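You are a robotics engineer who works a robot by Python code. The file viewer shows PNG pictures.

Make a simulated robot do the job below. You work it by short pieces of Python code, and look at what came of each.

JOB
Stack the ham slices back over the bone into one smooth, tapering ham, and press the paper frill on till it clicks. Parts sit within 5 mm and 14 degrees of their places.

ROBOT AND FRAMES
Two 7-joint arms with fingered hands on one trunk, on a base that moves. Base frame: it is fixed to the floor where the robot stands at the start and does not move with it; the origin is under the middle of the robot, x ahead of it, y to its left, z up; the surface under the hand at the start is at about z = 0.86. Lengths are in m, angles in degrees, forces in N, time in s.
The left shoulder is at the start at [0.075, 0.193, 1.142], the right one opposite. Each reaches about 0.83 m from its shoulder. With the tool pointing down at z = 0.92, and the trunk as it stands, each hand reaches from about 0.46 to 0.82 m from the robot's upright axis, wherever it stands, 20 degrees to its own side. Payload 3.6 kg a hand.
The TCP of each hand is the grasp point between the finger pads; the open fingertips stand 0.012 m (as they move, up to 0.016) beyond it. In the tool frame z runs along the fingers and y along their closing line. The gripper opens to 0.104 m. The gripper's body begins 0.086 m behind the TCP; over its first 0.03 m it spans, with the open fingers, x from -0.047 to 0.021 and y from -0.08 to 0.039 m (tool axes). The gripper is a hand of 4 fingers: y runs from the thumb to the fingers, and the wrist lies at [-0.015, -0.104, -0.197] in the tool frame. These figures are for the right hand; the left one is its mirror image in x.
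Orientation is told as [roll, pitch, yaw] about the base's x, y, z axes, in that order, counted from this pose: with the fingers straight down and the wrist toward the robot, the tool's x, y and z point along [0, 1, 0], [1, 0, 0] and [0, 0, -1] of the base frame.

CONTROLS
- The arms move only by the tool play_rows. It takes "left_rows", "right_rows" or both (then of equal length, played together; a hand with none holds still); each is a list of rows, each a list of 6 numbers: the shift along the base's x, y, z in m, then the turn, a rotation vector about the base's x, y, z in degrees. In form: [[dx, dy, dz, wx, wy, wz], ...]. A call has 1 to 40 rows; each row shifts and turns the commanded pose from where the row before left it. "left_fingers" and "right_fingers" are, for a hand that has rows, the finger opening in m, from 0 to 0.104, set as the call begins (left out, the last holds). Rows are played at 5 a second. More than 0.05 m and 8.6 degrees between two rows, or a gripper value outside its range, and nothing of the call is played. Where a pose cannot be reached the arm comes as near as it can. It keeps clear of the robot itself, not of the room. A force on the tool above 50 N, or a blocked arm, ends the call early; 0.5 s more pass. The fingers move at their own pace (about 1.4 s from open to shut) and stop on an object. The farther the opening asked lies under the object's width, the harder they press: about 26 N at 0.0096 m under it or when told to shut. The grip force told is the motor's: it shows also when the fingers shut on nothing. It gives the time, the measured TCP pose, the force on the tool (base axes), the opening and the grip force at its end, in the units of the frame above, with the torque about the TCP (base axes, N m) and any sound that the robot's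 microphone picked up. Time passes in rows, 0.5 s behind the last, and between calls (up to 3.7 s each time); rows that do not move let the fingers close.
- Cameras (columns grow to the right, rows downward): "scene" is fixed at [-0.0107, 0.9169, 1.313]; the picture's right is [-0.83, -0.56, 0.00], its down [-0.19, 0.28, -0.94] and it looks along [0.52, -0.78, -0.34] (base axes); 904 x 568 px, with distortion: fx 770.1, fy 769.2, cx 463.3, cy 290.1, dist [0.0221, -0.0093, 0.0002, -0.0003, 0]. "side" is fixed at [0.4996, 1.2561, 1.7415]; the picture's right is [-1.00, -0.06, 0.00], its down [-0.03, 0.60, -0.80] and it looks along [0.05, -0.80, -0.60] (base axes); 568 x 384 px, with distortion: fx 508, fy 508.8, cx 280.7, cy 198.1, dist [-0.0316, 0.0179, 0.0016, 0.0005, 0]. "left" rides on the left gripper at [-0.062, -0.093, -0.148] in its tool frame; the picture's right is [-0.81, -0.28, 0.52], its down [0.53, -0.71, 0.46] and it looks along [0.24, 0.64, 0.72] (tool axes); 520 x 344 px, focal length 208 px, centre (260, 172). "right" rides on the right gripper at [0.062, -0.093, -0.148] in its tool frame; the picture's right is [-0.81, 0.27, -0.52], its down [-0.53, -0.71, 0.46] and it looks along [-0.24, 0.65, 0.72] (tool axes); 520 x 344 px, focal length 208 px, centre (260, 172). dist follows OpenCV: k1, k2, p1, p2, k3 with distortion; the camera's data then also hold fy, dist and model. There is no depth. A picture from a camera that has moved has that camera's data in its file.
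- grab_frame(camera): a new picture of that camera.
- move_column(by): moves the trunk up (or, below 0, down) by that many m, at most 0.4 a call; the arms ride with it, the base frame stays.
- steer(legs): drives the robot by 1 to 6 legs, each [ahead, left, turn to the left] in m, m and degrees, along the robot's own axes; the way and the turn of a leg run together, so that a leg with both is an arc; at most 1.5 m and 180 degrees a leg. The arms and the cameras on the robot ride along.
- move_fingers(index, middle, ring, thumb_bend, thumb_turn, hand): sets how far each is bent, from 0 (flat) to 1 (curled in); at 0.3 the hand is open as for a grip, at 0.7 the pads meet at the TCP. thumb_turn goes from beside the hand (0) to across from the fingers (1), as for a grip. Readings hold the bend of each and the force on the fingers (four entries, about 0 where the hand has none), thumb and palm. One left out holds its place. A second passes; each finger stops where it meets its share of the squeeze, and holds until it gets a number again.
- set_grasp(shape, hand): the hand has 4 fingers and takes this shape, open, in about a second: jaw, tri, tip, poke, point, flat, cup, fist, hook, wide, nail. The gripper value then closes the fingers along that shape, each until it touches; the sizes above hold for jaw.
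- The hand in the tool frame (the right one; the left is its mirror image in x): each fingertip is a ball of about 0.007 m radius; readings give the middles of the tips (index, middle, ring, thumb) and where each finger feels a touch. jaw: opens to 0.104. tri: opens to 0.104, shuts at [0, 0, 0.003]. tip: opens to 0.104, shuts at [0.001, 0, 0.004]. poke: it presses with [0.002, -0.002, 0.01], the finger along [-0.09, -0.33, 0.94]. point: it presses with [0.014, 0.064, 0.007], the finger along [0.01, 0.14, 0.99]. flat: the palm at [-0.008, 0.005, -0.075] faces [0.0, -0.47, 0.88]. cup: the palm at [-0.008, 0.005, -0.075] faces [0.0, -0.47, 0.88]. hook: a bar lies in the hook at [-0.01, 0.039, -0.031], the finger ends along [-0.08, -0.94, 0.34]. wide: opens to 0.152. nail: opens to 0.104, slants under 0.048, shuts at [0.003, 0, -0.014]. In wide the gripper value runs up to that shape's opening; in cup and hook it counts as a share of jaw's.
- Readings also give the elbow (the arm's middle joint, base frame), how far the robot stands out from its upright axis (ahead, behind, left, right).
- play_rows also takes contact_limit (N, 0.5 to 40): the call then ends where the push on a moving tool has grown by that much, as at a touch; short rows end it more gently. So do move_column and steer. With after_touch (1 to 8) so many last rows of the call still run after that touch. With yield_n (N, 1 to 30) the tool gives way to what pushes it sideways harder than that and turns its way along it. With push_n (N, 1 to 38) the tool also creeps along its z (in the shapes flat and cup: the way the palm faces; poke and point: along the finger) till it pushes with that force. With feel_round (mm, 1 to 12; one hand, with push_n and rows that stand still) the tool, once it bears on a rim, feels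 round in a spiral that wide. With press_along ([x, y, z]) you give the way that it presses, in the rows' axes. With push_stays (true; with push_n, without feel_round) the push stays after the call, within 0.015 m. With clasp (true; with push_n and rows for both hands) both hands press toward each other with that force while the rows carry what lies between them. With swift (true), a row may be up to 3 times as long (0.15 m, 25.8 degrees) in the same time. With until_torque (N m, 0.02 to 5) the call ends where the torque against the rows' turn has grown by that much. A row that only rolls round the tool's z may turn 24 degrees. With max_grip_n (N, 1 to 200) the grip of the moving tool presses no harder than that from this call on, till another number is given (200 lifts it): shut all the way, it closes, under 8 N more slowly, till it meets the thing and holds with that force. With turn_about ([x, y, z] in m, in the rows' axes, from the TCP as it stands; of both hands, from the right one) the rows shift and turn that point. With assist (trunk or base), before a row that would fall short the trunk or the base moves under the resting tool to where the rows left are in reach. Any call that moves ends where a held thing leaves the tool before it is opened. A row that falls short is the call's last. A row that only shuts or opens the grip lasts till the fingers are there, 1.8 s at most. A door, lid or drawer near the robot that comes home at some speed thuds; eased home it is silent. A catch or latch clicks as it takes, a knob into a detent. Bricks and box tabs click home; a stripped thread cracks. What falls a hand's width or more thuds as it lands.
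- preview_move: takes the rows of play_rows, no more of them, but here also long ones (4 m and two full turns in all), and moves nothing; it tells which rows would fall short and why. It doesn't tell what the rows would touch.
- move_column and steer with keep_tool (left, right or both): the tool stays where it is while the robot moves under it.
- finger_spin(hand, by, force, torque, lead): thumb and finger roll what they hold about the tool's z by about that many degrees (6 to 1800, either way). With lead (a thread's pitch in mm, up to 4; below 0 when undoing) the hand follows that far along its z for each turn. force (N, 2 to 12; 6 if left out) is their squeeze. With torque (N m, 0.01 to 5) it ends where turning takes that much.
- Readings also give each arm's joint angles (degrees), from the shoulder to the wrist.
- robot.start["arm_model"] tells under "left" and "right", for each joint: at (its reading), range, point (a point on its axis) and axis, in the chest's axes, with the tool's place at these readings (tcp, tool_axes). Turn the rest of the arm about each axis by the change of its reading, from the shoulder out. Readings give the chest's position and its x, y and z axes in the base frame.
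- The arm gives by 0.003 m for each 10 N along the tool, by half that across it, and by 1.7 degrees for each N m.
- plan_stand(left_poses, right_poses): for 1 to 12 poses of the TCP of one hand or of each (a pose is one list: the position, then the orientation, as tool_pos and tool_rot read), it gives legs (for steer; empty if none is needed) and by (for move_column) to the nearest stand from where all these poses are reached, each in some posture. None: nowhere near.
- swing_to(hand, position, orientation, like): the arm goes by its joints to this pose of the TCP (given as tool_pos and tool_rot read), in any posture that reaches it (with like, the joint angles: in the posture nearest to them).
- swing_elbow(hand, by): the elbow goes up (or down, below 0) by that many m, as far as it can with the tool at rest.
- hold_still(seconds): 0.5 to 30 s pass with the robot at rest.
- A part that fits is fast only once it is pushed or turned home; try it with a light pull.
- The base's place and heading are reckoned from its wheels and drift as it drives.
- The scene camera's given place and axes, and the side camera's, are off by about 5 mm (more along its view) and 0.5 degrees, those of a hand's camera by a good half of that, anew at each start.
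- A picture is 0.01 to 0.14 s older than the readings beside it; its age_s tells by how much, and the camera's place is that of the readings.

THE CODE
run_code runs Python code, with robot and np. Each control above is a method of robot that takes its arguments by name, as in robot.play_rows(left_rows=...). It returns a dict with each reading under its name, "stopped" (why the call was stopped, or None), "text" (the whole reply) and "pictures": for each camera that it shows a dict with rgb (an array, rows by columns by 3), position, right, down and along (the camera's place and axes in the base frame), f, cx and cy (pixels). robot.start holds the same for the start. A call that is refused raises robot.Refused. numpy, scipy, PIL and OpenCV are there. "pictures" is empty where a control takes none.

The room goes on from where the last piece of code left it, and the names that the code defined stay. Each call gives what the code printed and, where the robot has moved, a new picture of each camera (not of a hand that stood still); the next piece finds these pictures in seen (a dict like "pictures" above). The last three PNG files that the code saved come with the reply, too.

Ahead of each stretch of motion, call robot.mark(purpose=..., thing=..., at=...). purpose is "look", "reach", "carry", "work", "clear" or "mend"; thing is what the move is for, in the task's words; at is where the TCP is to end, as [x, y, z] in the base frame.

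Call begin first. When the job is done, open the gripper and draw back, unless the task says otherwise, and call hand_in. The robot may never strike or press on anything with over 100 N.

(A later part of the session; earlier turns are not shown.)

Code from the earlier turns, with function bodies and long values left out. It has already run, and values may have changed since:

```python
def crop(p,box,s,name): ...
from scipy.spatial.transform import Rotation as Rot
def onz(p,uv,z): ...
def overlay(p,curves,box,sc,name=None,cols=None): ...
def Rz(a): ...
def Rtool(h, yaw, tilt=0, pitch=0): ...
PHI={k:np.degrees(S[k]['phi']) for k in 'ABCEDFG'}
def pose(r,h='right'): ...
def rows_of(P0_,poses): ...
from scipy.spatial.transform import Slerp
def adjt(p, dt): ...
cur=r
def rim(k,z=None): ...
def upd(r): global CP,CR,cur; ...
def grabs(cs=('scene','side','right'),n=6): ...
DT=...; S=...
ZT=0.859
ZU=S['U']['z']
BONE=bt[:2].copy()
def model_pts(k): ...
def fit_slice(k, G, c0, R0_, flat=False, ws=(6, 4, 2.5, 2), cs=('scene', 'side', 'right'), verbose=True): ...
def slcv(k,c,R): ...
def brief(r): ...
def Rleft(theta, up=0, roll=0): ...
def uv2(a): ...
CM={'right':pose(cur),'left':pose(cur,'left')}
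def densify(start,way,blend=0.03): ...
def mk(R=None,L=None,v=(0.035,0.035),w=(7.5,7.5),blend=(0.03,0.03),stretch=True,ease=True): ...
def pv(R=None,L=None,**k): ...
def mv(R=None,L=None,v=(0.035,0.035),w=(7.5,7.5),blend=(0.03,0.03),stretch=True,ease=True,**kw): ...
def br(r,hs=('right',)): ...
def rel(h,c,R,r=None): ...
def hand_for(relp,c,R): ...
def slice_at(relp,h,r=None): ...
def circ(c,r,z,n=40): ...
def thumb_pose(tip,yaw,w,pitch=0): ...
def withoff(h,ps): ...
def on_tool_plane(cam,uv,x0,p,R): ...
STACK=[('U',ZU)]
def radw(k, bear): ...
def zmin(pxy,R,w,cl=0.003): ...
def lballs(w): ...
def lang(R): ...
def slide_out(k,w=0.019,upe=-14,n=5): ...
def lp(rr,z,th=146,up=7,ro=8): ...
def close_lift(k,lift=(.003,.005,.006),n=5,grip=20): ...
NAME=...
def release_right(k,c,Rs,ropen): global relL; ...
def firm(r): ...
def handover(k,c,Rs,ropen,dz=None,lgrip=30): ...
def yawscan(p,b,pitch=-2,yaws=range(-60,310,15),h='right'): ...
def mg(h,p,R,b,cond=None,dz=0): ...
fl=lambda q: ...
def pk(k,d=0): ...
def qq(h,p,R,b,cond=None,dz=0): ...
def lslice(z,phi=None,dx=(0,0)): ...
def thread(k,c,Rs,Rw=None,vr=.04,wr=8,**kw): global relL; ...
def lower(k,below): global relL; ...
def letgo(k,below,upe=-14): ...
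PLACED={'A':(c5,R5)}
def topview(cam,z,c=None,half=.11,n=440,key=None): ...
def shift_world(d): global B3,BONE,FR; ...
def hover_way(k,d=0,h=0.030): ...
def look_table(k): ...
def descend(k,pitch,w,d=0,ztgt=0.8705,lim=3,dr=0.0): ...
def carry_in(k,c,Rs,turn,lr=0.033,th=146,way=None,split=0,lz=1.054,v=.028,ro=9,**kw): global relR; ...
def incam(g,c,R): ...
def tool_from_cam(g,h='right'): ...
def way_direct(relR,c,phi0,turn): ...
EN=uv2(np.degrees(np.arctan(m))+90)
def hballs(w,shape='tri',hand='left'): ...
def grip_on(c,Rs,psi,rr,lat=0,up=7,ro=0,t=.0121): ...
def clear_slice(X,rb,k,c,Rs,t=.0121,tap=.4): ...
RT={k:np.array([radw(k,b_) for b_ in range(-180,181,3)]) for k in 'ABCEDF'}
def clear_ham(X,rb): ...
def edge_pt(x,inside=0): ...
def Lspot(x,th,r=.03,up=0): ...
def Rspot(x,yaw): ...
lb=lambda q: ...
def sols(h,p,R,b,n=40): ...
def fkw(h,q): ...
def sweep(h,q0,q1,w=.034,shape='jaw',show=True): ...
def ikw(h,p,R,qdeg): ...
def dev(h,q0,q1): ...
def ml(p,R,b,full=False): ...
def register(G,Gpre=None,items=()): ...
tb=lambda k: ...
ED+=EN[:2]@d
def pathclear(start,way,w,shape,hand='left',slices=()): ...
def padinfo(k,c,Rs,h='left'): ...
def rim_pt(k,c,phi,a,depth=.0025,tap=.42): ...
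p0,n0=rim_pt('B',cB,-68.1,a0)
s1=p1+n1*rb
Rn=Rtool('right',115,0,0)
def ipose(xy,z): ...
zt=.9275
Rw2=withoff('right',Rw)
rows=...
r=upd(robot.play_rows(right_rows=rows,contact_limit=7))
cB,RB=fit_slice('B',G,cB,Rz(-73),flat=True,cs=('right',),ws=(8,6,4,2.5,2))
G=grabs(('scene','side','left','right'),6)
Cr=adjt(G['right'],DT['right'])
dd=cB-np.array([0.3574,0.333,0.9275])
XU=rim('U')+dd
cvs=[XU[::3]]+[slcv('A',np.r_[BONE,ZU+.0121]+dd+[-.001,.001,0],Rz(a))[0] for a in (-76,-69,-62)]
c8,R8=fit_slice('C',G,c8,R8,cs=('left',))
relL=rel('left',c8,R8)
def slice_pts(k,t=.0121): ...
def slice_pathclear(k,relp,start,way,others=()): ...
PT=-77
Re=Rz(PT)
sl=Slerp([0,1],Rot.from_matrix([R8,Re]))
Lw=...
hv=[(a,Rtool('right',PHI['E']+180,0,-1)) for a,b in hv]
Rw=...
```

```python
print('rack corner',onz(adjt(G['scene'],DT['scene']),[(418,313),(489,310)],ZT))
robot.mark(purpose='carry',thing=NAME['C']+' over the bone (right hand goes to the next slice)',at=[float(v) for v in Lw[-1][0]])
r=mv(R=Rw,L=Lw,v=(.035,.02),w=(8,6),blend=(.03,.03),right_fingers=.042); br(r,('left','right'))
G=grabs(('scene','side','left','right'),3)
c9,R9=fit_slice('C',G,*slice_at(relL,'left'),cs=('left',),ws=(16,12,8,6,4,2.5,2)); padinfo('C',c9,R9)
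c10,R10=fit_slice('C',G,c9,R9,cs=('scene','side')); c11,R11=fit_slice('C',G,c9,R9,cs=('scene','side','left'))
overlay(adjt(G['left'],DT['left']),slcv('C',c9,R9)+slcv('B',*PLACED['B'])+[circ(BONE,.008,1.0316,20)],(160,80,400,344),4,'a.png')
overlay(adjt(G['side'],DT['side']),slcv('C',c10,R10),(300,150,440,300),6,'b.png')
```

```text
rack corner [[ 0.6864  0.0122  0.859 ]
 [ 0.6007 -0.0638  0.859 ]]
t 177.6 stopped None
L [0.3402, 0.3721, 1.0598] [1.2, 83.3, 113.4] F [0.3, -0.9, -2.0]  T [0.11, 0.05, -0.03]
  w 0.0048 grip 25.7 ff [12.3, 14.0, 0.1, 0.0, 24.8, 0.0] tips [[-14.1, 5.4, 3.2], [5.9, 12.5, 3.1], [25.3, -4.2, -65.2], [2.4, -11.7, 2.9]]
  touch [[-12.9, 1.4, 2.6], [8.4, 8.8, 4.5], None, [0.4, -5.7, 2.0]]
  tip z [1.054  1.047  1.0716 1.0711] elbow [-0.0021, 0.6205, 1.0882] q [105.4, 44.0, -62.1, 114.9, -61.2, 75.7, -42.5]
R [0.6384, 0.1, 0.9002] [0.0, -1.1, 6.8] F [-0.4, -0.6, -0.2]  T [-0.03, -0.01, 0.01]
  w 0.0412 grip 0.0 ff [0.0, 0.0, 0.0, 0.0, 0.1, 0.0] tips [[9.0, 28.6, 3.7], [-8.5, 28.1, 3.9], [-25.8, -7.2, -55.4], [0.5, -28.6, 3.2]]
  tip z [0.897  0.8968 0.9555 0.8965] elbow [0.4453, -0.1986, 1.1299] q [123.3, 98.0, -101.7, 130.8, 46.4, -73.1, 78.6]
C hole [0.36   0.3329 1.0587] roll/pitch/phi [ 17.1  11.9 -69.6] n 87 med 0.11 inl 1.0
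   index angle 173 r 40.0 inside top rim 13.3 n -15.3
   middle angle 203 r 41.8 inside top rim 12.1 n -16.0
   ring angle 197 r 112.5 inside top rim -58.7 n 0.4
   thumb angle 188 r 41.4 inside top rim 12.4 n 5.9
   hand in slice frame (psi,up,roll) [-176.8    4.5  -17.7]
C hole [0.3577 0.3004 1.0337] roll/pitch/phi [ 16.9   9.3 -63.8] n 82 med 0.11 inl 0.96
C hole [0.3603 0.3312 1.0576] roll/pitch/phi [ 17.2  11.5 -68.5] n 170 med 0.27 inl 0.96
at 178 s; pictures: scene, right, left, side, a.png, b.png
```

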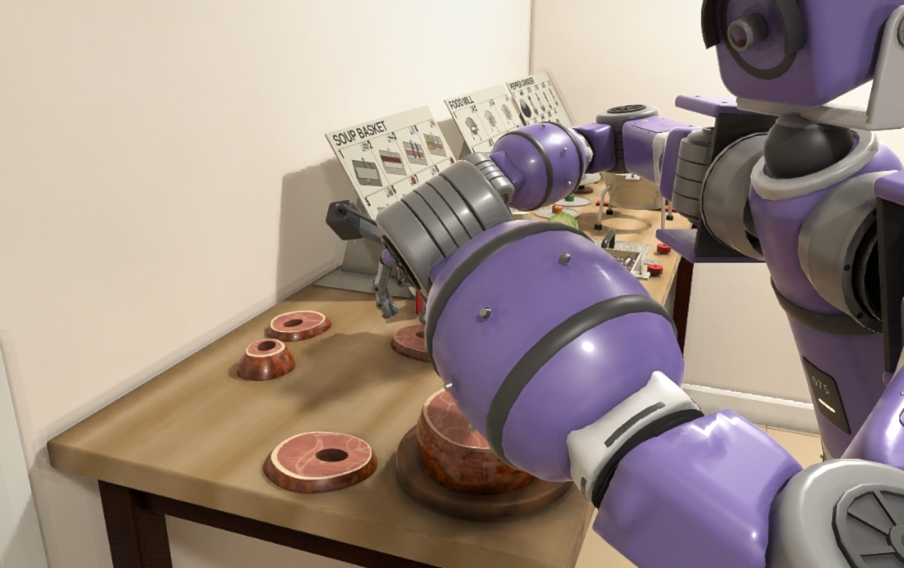

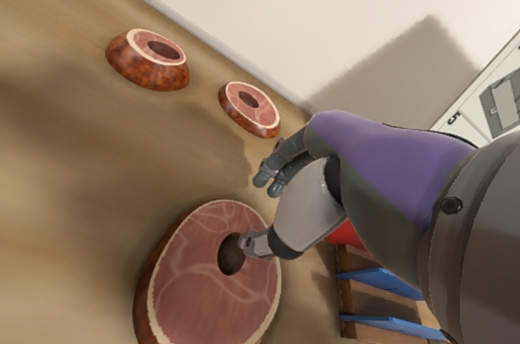

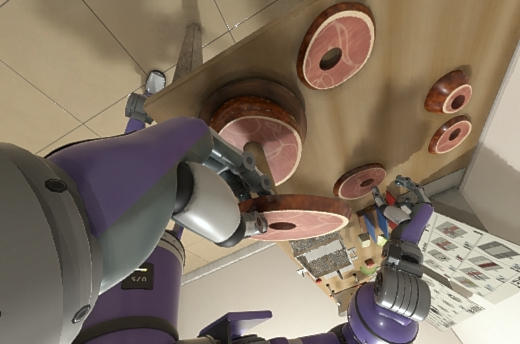

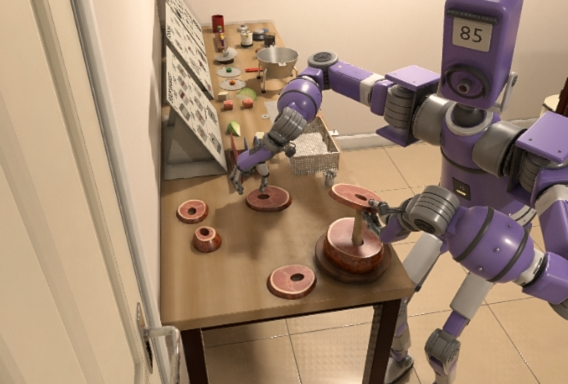

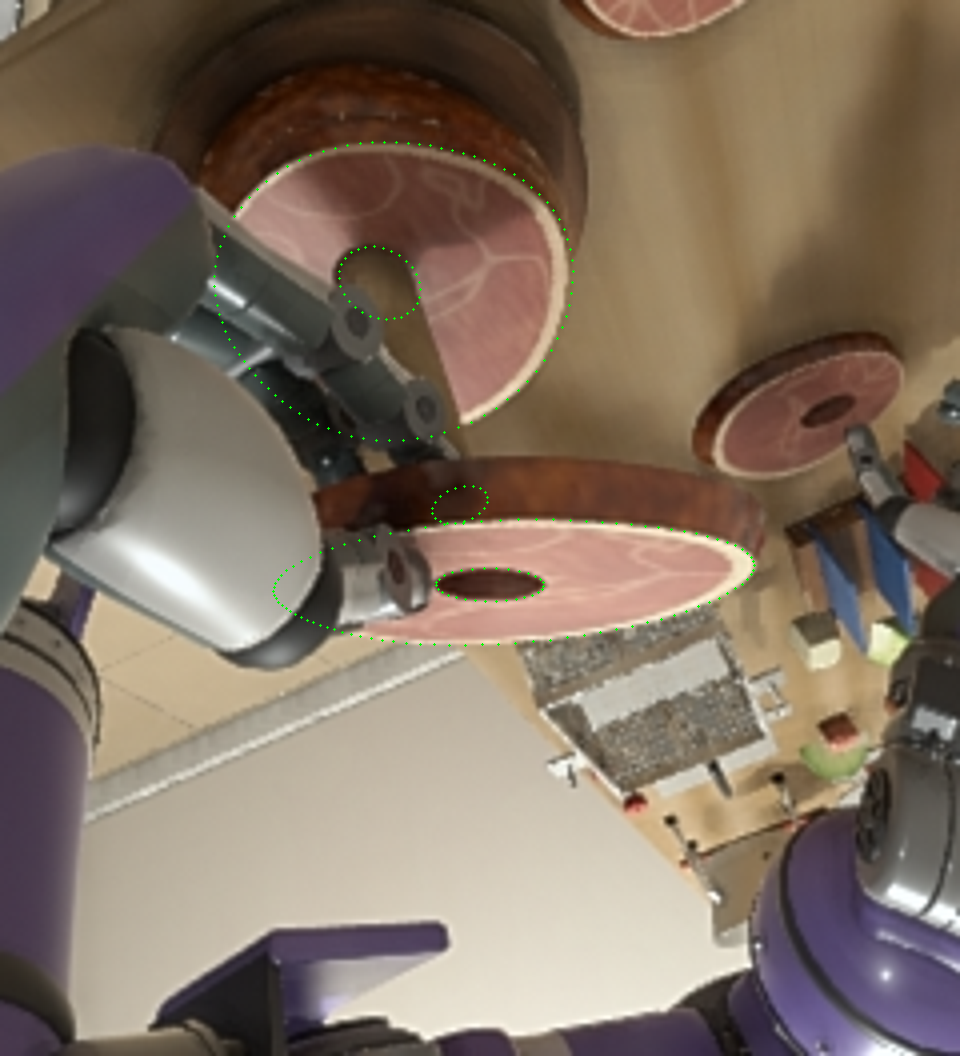

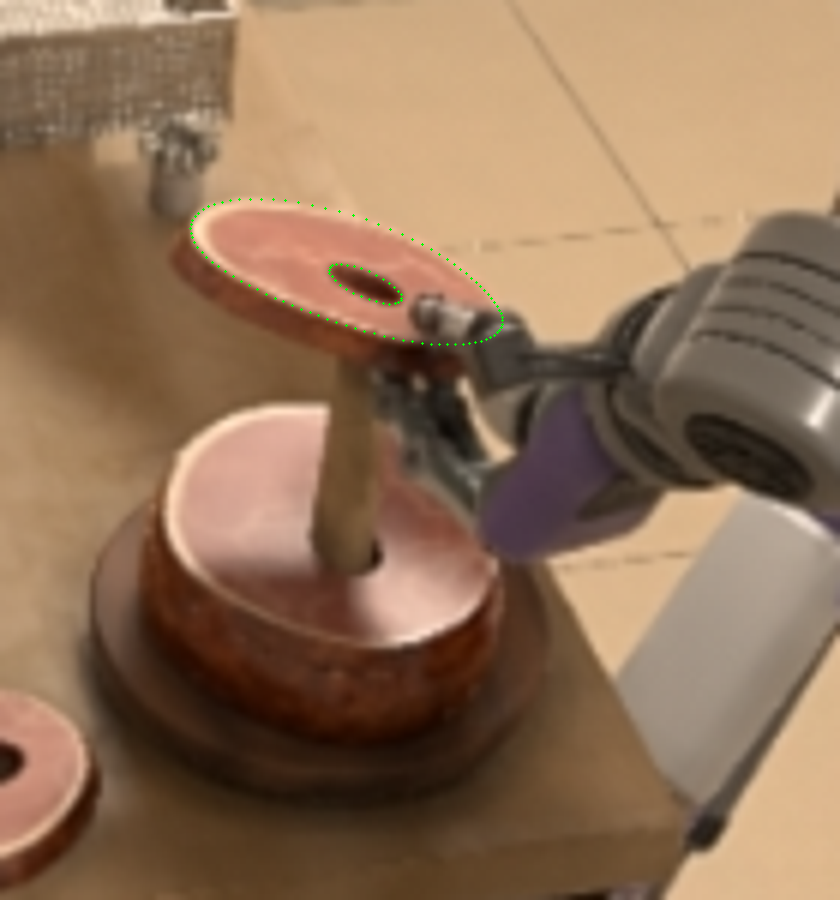

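```python
def bone_by_left(G,k):
    c,R=fit_slice(k,G,*PLACED[k],flat=True,cs=('left',),ws=(6,4,2.5,2),verbose=False); d=(c-PLACED[k][0])[:2]; print('left cam sees stack offset',np.round(d*1e3,1),'phi',round(np.degrees(np.arctan2(R[1,0],R[0,0])),1)); return d
dL=bone_by_left(G,'B')
relL=rel('left',c9,R9)
Lw=withoff('left',[lslice(1.052,dx=dL*.7)]); print(lang(Lw[-1][1]),pathclear(CM['left'],Lw,.007,'tri'),slice_pathclear('C',relL,CM['left'],Lw))
if pv(L=Lw,v=(.03,.006),w=(7,3.5)):
    robot.mark(purpose='carry',thing=NAME['C']+' onto the bone',at=[float(v) for v in Lw[-1][0]])
    r=mv(L=Lw,v=(.03,.006),w=(7,3.5)); br(r,('left',))
    G=grabs(('scene','side','left','right'),3)
    c9,R9=fit_slice('C',G,*slice_at(relL,'left'),cs=('left',),ws=(12,8,6,4,2.5,2)); padinfo('C',c9,R9)
    c11,R11=fit_slice('C',G,c9,R9,cs=('side','left')); dL=bone_by_left(G,'B'); print(BONE)
    overlay(adjt(G['left'],DT['left']),slcv('C',c9,R9)+slcv('B',*PLACED['B'])+[circ(BONE,.008,1.0316,20)],(160,80,400,344),4,'a.png')
    overlay(adjt(G['side'],DT['side']),slcv('C',c9,R9)+[circ(BONE,.008,1.0316,20)],(300,150,440,300),6,'b.png')
```

```text
left cam sees stack offset [-1.7  0.3] phi -68.0
(np.float64(106.05416607281265), np.float64(4.505133014486376), np.float64(-17.767320916116965)) {'bone': 22.3, 'stack': 65.8, 'board': 118.0, 'table': 133.9} {'bone': 11.6, 'stack': 91.3, 'board': 143.9, 'table': 159.9}
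rows 8 | ['every row is in reach']
t 179.7 stopped None
L [0.342, 0.3711, 1.0451] [104.1, 71.5, -150.5] F [0.3, 0.0, -1.2]  T [0.09, 0.03, -0.04]
  w 0.0057 grip 26.2 ff [15.9, 10.9, 0.0, 0.0, 25.2, 0.1] tips [[-10.7, 8.7, 4.4], [7.7, 11.1, 4.0], [25.3, -4.2, -65.2], [0.3, -10.7, 3.4]]
  touch [[-10.6, 4.8, 4.2], [8.3, 6.9, 2.3], None, [-1.3, -5.7, 2.5]]
  tip z [1.0339 1.0373 1.0518 1.0556] elbow [0.0251, 0.6069, 1.0581] q [100.1, 38.0, -63.0, 100.8, -47.4, 85.1, -46.8]
C hole [0.3574 0.3327 1.0522] roll/pitch/phi [-13.   -1.3 -80.8] n 69 med 0.17 inl 0.91
   index angle 175 r 36.6 inside top rim 16.8 n -17.3
   middle angle 204 r 38.1 inside top rim 15.8 n -18.2
   ring angle 201 r 110.2 inside top rim -56.3 n -7.0
   thumb angle 190 r 38.6 inside top rim 15.2 n 2.8
   hand in slice frame (psi,up,roll) [-174.     4.6   -4.9]
C hole [0.3583 0.3347 1.0527] roll/pitch/phi [-12.8  -1.6 -83.3] n 159 med 0.31 inl 0.94
left cam sees stack offset [-1.6 -0.3] phi -66.7
[0.3592 0.3322]
at 180 s; pictures: scene, left, side, a.png, b.png
```

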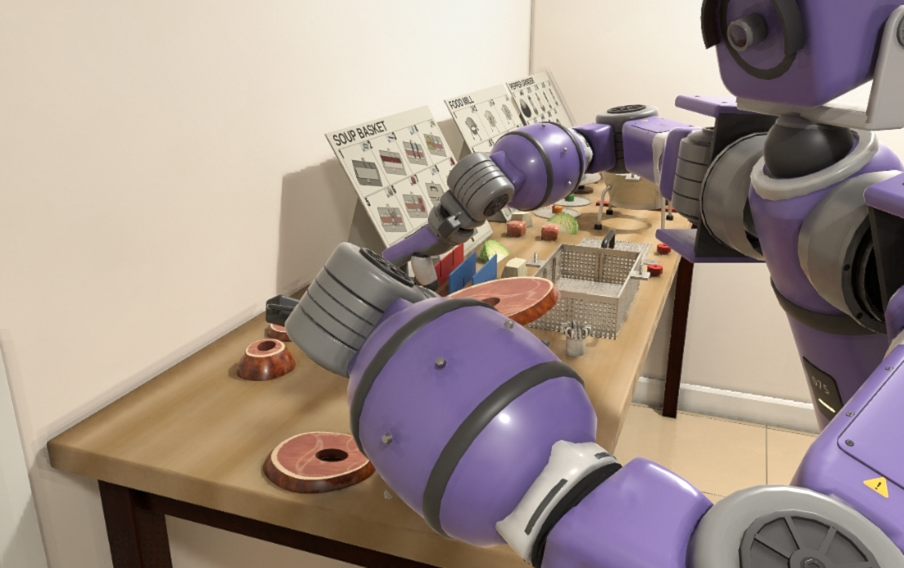

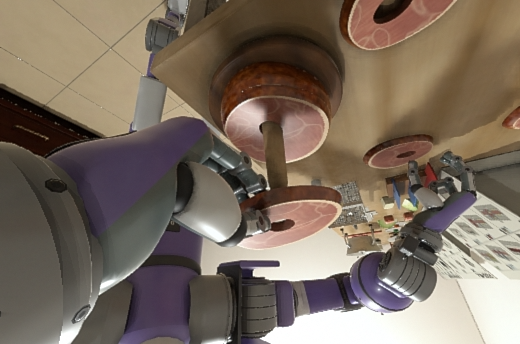

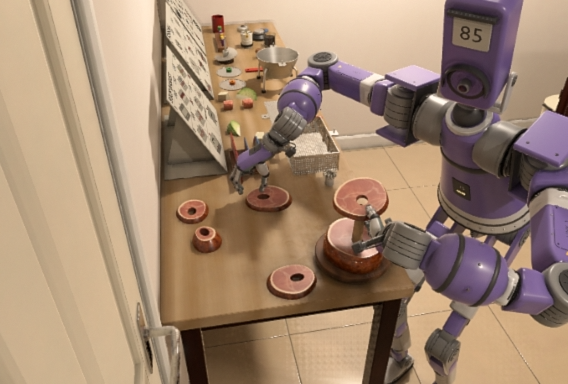

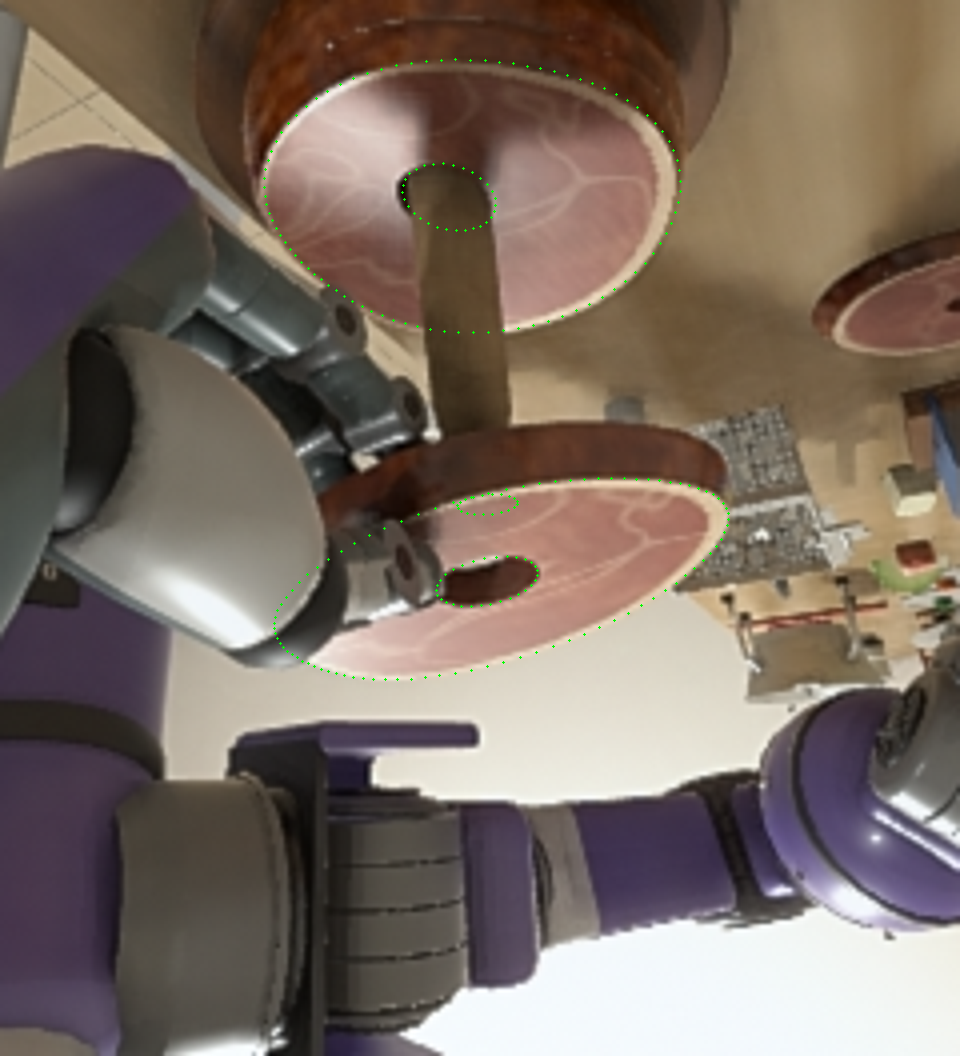

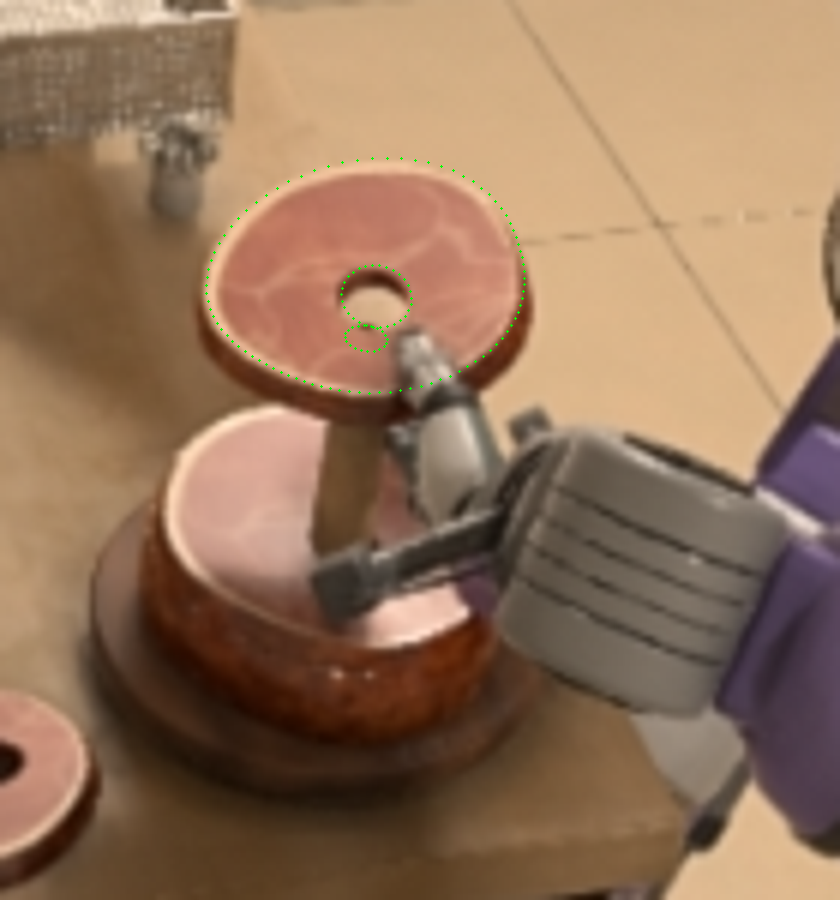

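```python
relL=rel('left',c9,R9)
def relroll(rp,a):
    Q=Rot.from_euler('z',a,degrees=True).as_matrix(); c0=np.array([0,0,.004]); return Q@(rp[0]-c0)+c0,Q@rp[1]
for a in (4,-4): print(a,lang(relroll(relL,a)[1].T))
relL=[x for x in (relroll(relL,4),relroll(relL,-4)) if lang(x[1].T)[2]<-6][0]
Lw=withoff('left',[lslice(1.049,dx=dL*.8),lslice(1.028,dx=dL*.8)]); print(lang(Lw[-1][1]))
if pv(L=Lw,v=(.03,.005),w=(7,3),blend=(.03,.002)):
    robot.mark(purpose='carry',thing=NAME['C']+' onto the bone',at=[float(v) for v in Lw[-1][0]])
    r=mv(L=Lw,v=(.03,.005),w=(7,3),blend=(.03,.002),contact_limit=4); br(r,('left',))
    G=grabs(('scene','side','left','right'),3)
    c9,R9=fit_slice('C',G,*slice_at(relL,'left'),cs=('left',),ws=(12,8,6,4,2.5,2)); padinfo('C',c9,R9)
    c11,R11=fit_slice('C',G,c9,R9,cs=('side','left')); dL=bone_by_left(G,'B'); print(BONE)
    overlay(adjt(G['left'],DT['left']),slcv('C',c9,R9)+slcv('B',*PLACED['B'])+[circ(BONE,.008,1.0316,20)],(160,80,400,344),4,'a.png')
    overlay(adjt(G['side'],DT['side']),slcv('C',c9,R9)+[circ(BONE,.008,1.0316,20)],(300,150,440,300),6,'b.png')
```

```text
4 (np.float64(-174.0292839182851), np.float64(4.626817673458035), np.float64(-8.911206920321751))
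-4 (np.float64(-174.0292839182851), np.float64(4.626817673458035), np.float64(-0.9112069203217509))
(np.float64(108.92277070331606), np.float64(4.7090266654743695), np.float64(-8.703331365928811))
rows 9 | ['every row is in reach']
t 181.9 stopped None
L [0.3408, 0.3702, 1.02] [118.5, 80.0, -132.8] F [-0.5, 0.2, -1.1]  T [0.11, 0.0, -0.02]
  w 0.006 grip 25.9 ff [16.8, 9.0, 0.0, 0.0, 24.1, 0.1] tips [[-8.0, 10.9, 4.3], [9.3, 10.2, 2.5], [25.3, -4.2, -65.2], [-1.6, -9.8, 3.8]]
  touch [[-9.1, 7.3, 5.3], [9.2, 4.5, 3.2], None, [-0.8, -6.8, 1.6]]
  tip z [1.0084 1.0116 1.0226 1.0297] elbow [-0.003, 0.6058, 1.0468] q [95.1, 42.6, -63.0, 107.5, -53.6, 75.6, -52.6]
C hole [0.3584 0.3311 1.0275] roll/pitch/phi [-15.7  -2.6 -76.7] n 84 med 0.19 inl 0.9
   index angle 175 r 38.4 inside top rim 15.0 n -17.1
   middle angle 200 r 40.9 inside top rim 12.9 n -18.7
   ring angle 200 r 111.5 inside top rim -57.6 n -10.7
   thumb angle 188 r 39.7 inside top rim 14.1 n 2.5
   hand in slice frame (psi,up,roll) [-175.1    3.6    7.1]
C hole [0.3589 0.3324 1.0278] roll/pitch/phi [-15.6  -2.8 -78.4] n 178 med 0.27 inl 0.93
left cam sees stack offset [-1.2 -0.8] phi -65.3
[0.3592 0.3322]
at 182 s; pictures: scene, left, side, a.png, b.png
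```

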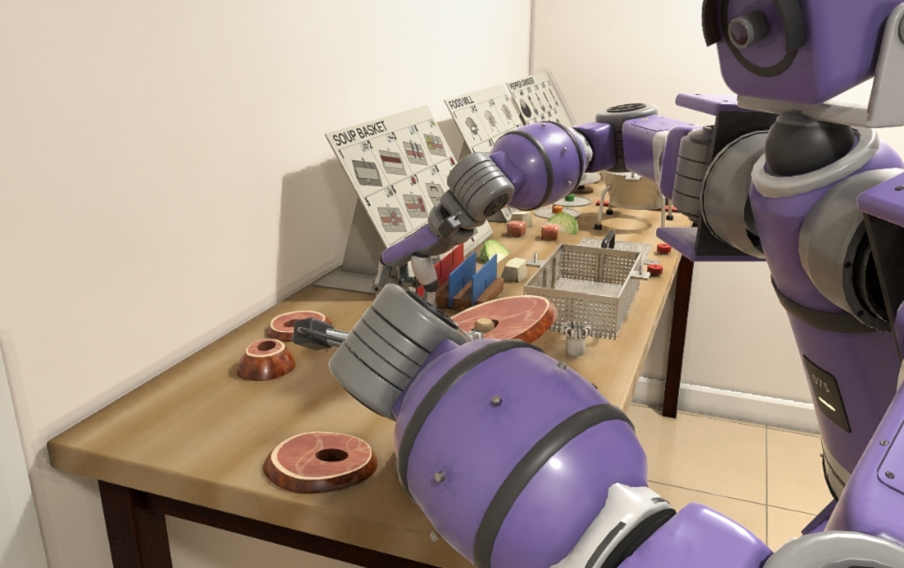

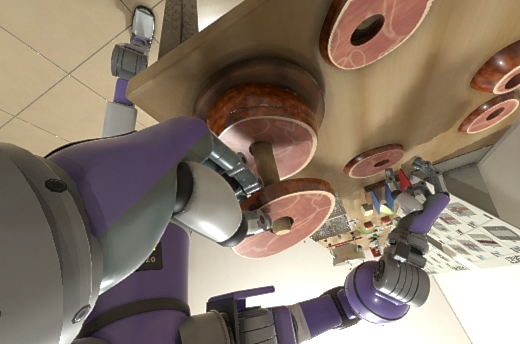

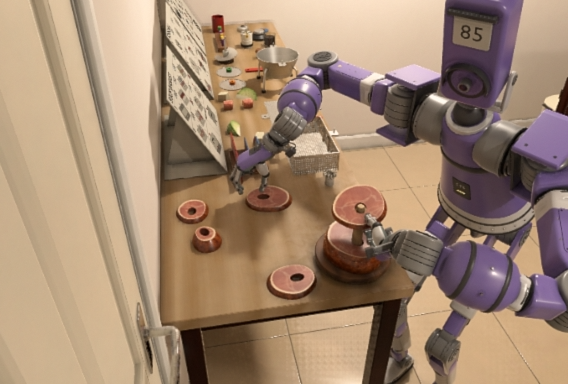

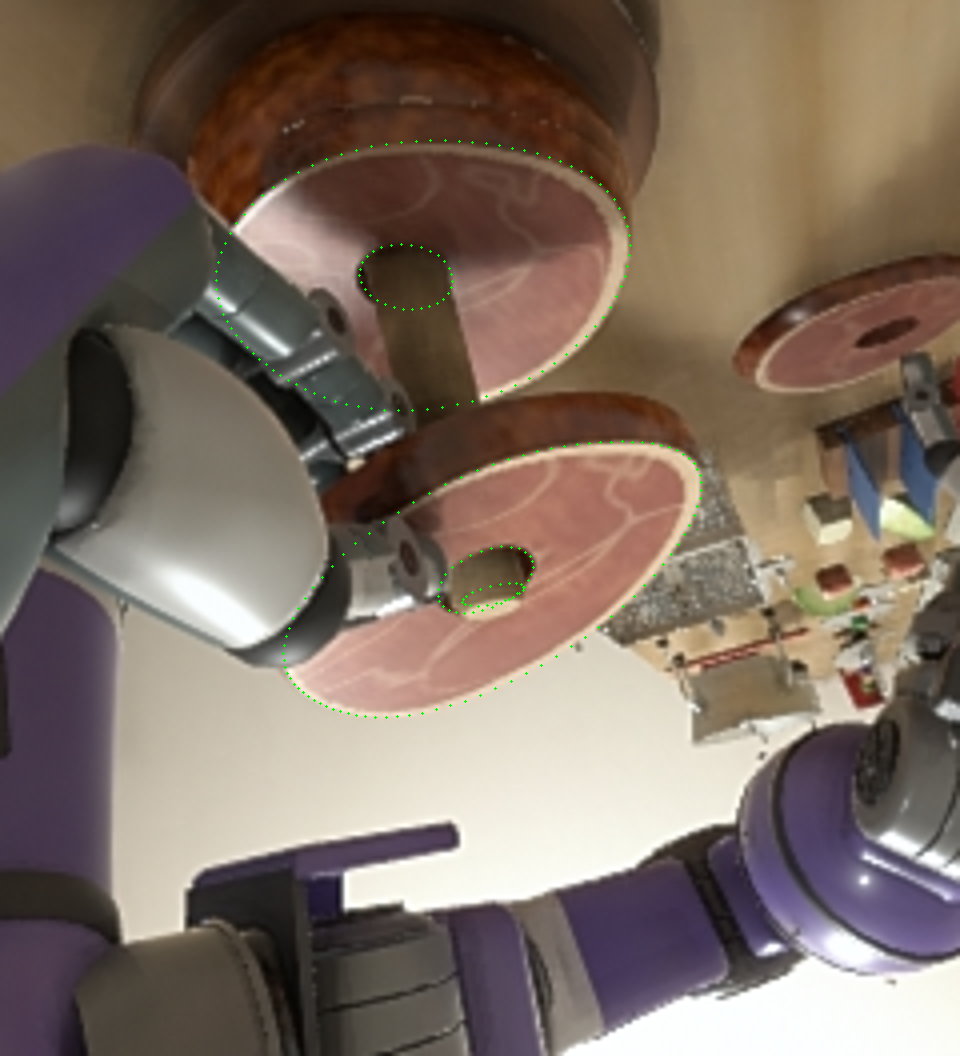

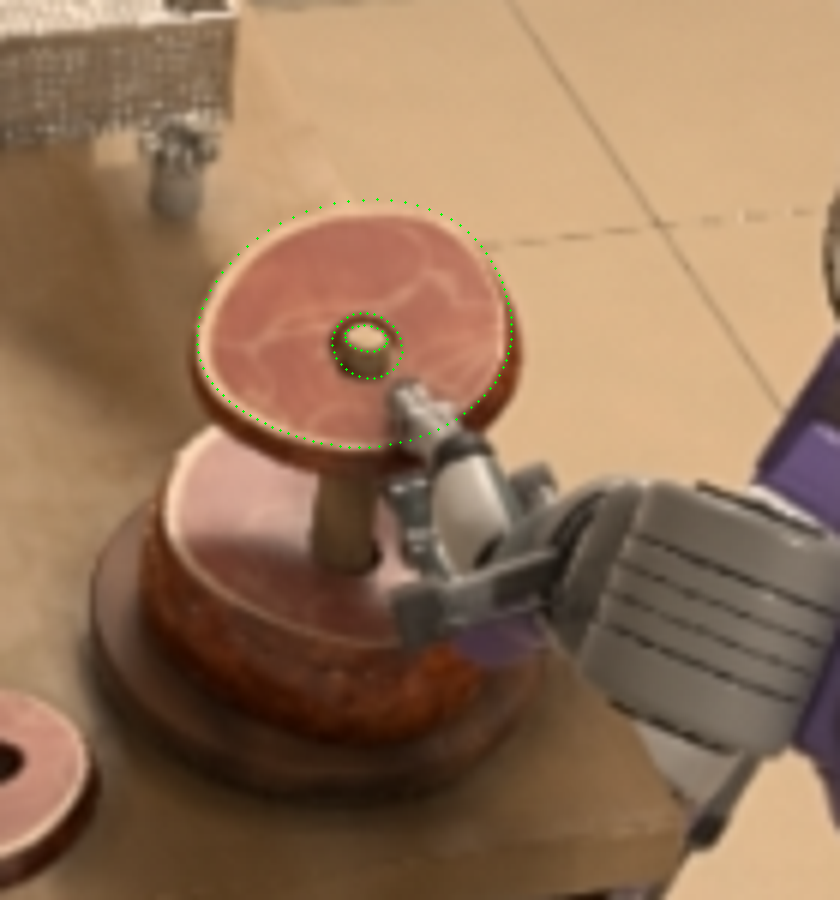

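```python
LSH='tri'
def lballs(w): return hballs(w,LSH)
def zmin(pxy,R,w,cl=0.003):
    b=lballs(w); X=b[:,:3]@R.T+[pxy[0],pxy[1],0]; d=X[:,:2]-BONE; rr=np.linalg.norm(d,axis=1); be=np.degrees(np.arctan2(d[:,1],d[:,0])); rb=b[:,3]+cl
    need=np.full(len(X),-9.)
    obs=[(rr-np.interp(be,np.arange(-180,181,3),RT[k]),zt) for k,zt in STACK[1:]]+[(rr-np.interp(be,np.arange(-180,181,3),RT['A'])*1.06,ZU),(np.linalg.norm(X[:,:2]-[0.364,0.315],axis=1)-0.103,0.875),(X[:,:2]@EN[:2]-ED,ZT)]
    for e,zt in obs: need=np.maximum(need,np.where(e<rb,zt+np.sqrt(np.maximum(rb**2-np.maximum(e,0)**2,0)),-9))
    return float((need-X[:,2]).max())
relL=relroll(rel('left',c9,R9),4); print(lang(relL[1].T))
def lower(k,dx=(0,0),z1=1.015):
    p,R=lslice(1.0,dx=dx); zl=zmin(p,R,0.016,0.002)+(1.0-p[2]); print('release top z',round(zl,4),'gap',round(zl-.0121-STACK[-1][1],4))
    Lw=withoff('left',[lslice(max(zl+.003,z1),dx=dx),lslice(zl,dx=dx)])
    if not pv(L=Lw,v=(.03,.01),w=(7,3.5)): return
    robot.mark(purpose='carry',thing=NAME[k]+' down the bone',at=[float(v) for v in Lw[-1][0]])
    r=mv(L=Lw,v=(.03,.01),w=(7,3.5),blend=(.03,.003),contact_limit=8); br(r,('left',))
    return r
r=lower('C',dx=(-.0008,-.0006),z1=1.02)
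G=grabs(('scene','side','left','right'),3)
c9,R9=fit_slice('C',G,*slice_at(relL,'left'),cs=('left',),ws=(12,8,6,4,2.5,2)); padinfo('C',c9,R9)
c11,R11=fit_slice('C',G,c9,R9,cs=('side','left'))
overlay(adjt(G['left'],DT['left']),slcv('C',c9,R9),(160,80,400,344),4,'a.png')
overlay(adjt(G['side'],DT['side']),slcv('C',c9,R9),(300,170,440,320),6,'b.png')
```

```text
(np.float64(-175.0777634009461), np.float64(3.6457350487058933), np.float64(3.1242202184146044))
release top z 0.9886 gap 0.0489
rows 7 | ['every row is in reach']
t 184.3 stopped None
L [0.3427, 0.3713, 0.9812] [-141.5, 85.4, -33.5] F [0.9, -0.7, -2.1]  T [0.08, 0.05, 0.0]
  w 0.0062 grip 26.2 ff [14.8, 10.9, 0.0, 0.1, 24.0, 0.1] tips [[-8.0, 10.9, 4.3], [8.4, 10.5, 2.5], [25.3, -4.2, -65.2], [0.5, -10.1, 2.1]]
  touch [[-8.5, 7.6, 4.0], [7.4, 6.5, 3.5], None, [-0.6, -5.5, 2.4]]
  tip z [0.971  0.9705 0.98   0.9914] elbow [-0.0173, 0.5999, 1.0267] q [89.0, 44.4, -62.5, 110.2, -61.6, 69.4, -63.5]
C hole [0.359  0.3082 0.9762] roll/pitch/phi [  3.2  -3.  -60.7] n 69 med 0.29 inl 0.88
   index angle 157 r 61.5 inside top rim -9.3 n -3.6
   middle angle 173 r 62.2 inside top rim -9.0 n -3.0
   ring angle 178 r 131.8 inside top rim -78.3 n 10.4
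   thumb angle 165 r 63.1 inside top rim -10.3 n 17.4
   hand in slice frame (psi,up,roll) [168.7   1.3  -0.8]
C hole [0.358  0.3311 0.9875] roll/pitch/phi [  2.1   0.5 -79.4] n 166 med 0.2 inl 0.96
at 184 s; pictures: scene, left, side, a.png, b.png
```

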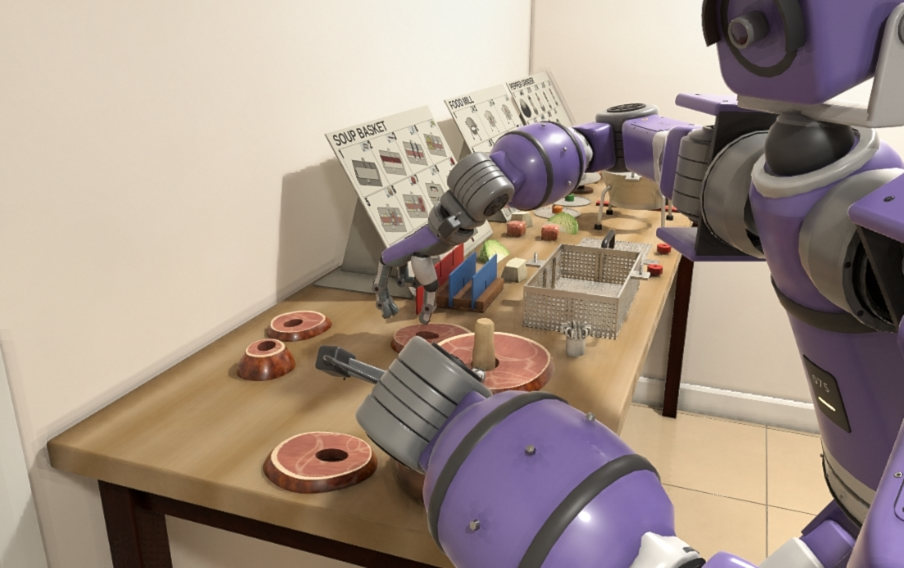

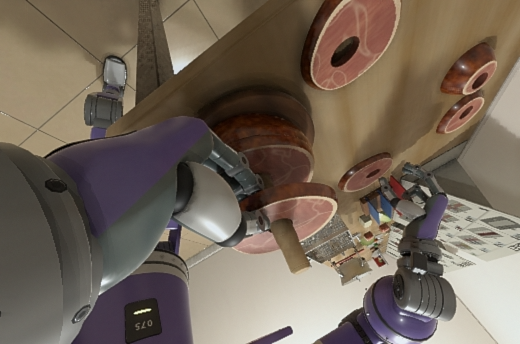

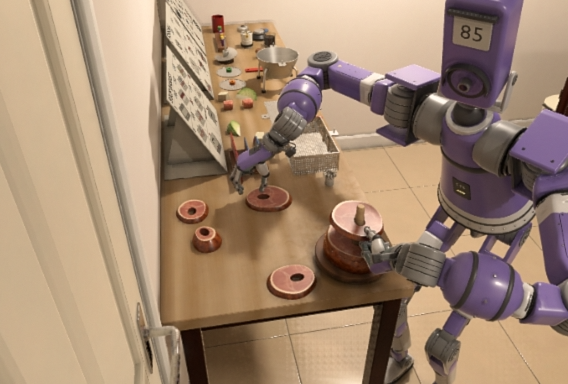

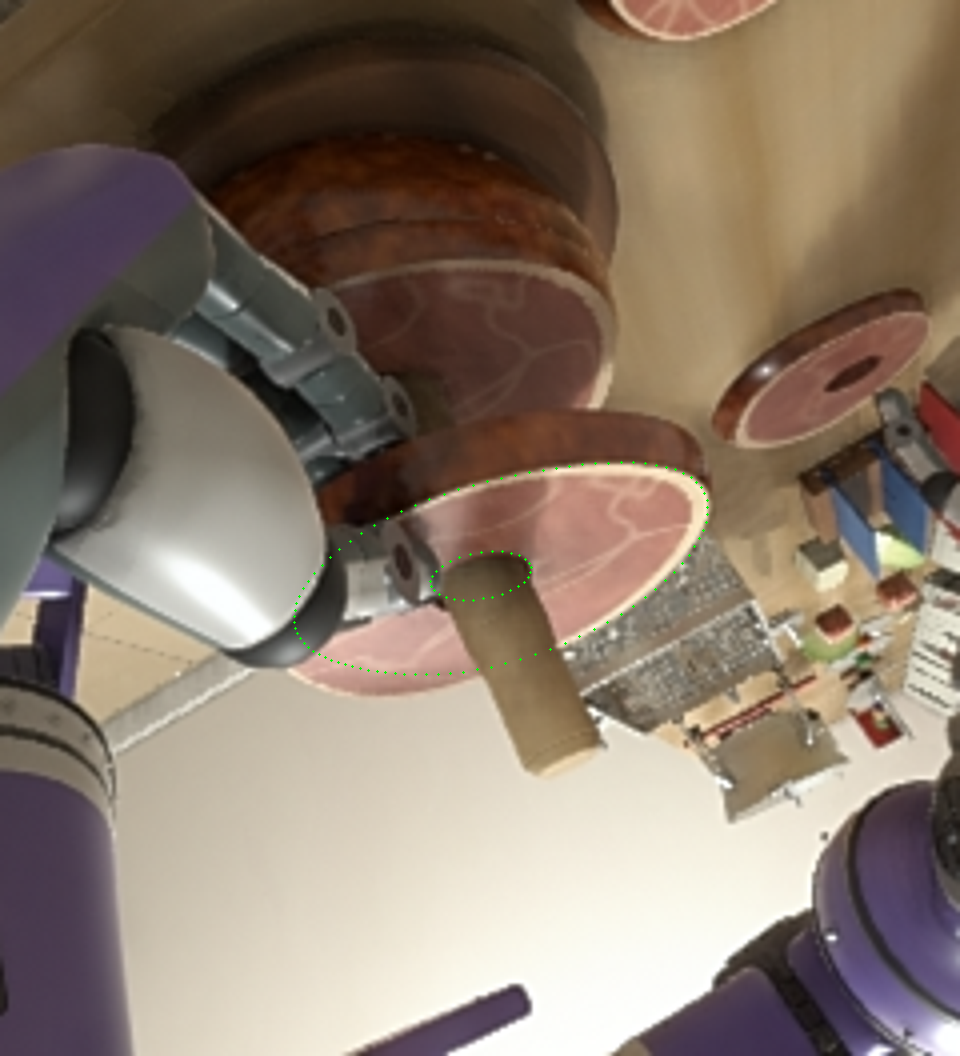

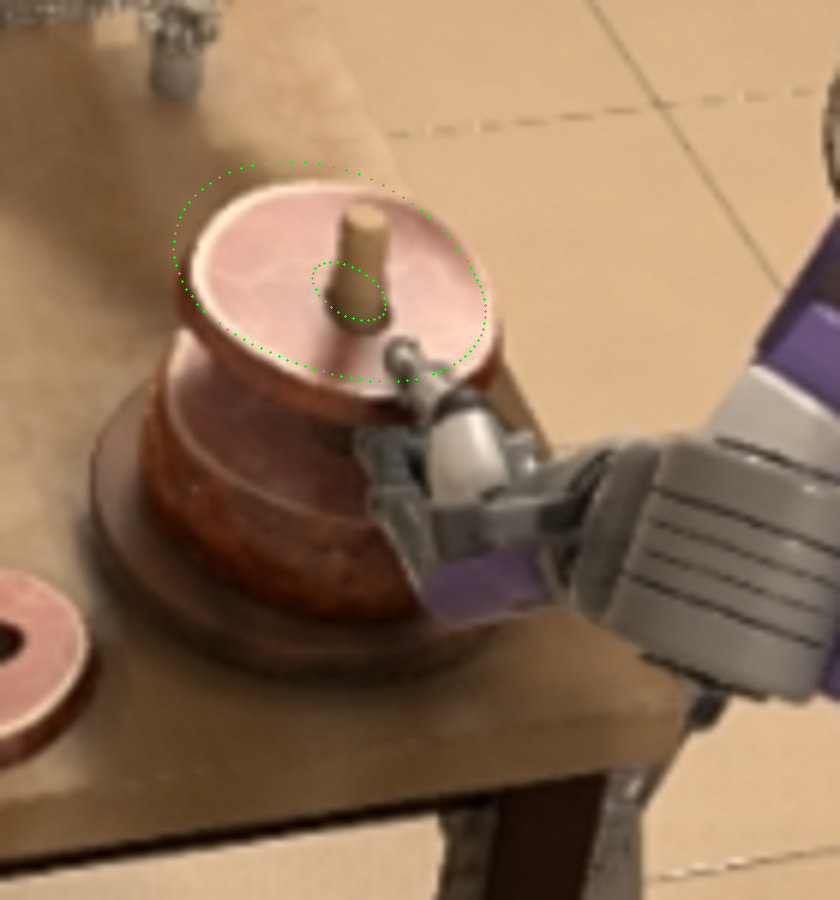

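```python
def slide_out(k,w=0.019,upe=-14,n=5,dth=0):
    xt=0.011 if LSH=='jaw' else 0.0; tl=np.array([xt,w/2+.007,0.004])
    p,R=pose(cur,'left'); th,up,ro=lang(R); u=uv2(th+dth); tip0=p+R@tl
    r0=(tip0[:2]-BONE)@u[:2]; re=radw(k,th+(8 if xt else 0))+0.002; way=[]
    for t in np.linspace(0,1,n+1)[1:]:
        Rt=Rleft(th,up+(upe-up)*min(1,t*1.4),ro*(1-t)); q=tip0+u*(re-r0)*t-Rt@tl; q[2]=max(zmin(q,Rt,w,.002),STACK[-1][1]+.008-(Rt@tl)[2]); way.append((q,Rt))
    q=way[-1][0]+u*0.022+[0,0,0.004]; way.append((q,Rt))
    return way
def letgo(k,below,upe=-14,dth=0,cs=('scene','side','left')):
    way=slide_out(below,upe=upe,dth=dth)
    for q,Rt in way: print(np.round(q,4),np.round(lang(Rt),1),'tip above stack',round((q+Rt@[0,.0165,.004])[2]-.007-STACK[-1][1],4))
    Lw=withoff('left',way); old=CM['left']
    CM['left']=(old[0]+[0,0,0.001],old[1])
    rows=[[0,0,0.001,0,0,0],[0]*6]+mk(L=Lw,v=(.03,.007),w=(7,3.5),blend=(.03,.004))['left_rows']; CM['left']=old
    t=robot.preview_move(left_rows=rows)['text']
    if 'short' in t: print(t); return
    robot.mark(purpose='clear',thing=NAME[k],at=[float(v) for v in Lw[-1][0]])
    r=upd(robot.play_rows(left_rows=rows,left_fingers=0.019,contact_limit=15)); CM['left']=pose(r,'left') if r['stopped'] else Lw[-1]; br(r,('left',))
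    zt=STACK[-1][1]+.0121; STACK.append((k,zt))
    G=grabs(('scene','side','left'),3)
    c,Rs=fit_slice(k,G,[*BONE,zt],Rz(-76),cs=cs); print('wanted z',round(zt,4))
    overlay(adjt(G['left'],DT['left']),slcv(k,c,Rs),(160,80,400,344),4,'a.png'); overlay(adjt(G['side'],DT['side']),slcv(k,c,Rs),(300,170,440,320),6,'b.png'); PLACED[k]=(c,Rs)
    return c,Rs
letgo('C','B')
```

```text
[0.3418 0.3745 0.9741] [107.9  -1.3   2.3] tip above stack 0.0229
[0.341  0.3778 0.9686] [107.9  -6.3   1.7] tip above stack 0.0172
[0.3401 0.381  0.964 ] [107.9 -11.2   1.1] tip above stack 0.0124
[0.339  0.3848 0.9585] [107.9 -14.    0.6] tip above stack 0.0069
[0.3377 0.3893 0.9544] [107.9 -14.    0. ] tip above stack 0.0028
[0.331  0.4103 0.9584] [107.9 -14.    0. ] tip above stack 0.0068
t 187.7 stopped None
L [0.3333, 0.4133, 0.9586] [-3.1, 76.1, 104.6] F [0.0, 0.2, 0.5]  T [0.0, -0.01, -0.01]
  w 0.0178 grip 0.1 ff [0.0, 0.1, 0.1, 0.0, 0.0, 0.0] tips [[-7.3, 16.6, 4.2], [8.6, 17.7, 3.8], [25.4, -6.8, -56.4], [0.0, -17.7, 3.4]]
  tip z [0.9416 0.9404 0.9784 0.975 ] elbow [-0.0166, 0.6146, 1.0621] q [98.7, 45.8, -68.2, 109.3, -69.8, 78.2, -58.0]
C hole [0.3568 0.3316 0.94  ] roll/pitch/phi [ -0.2  -0.5 -76.1] n 177 med 0.31 inl 0.98
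wanted z 0.9397
at 188 s; pictures: scene, left, side, a.png, b.png
```

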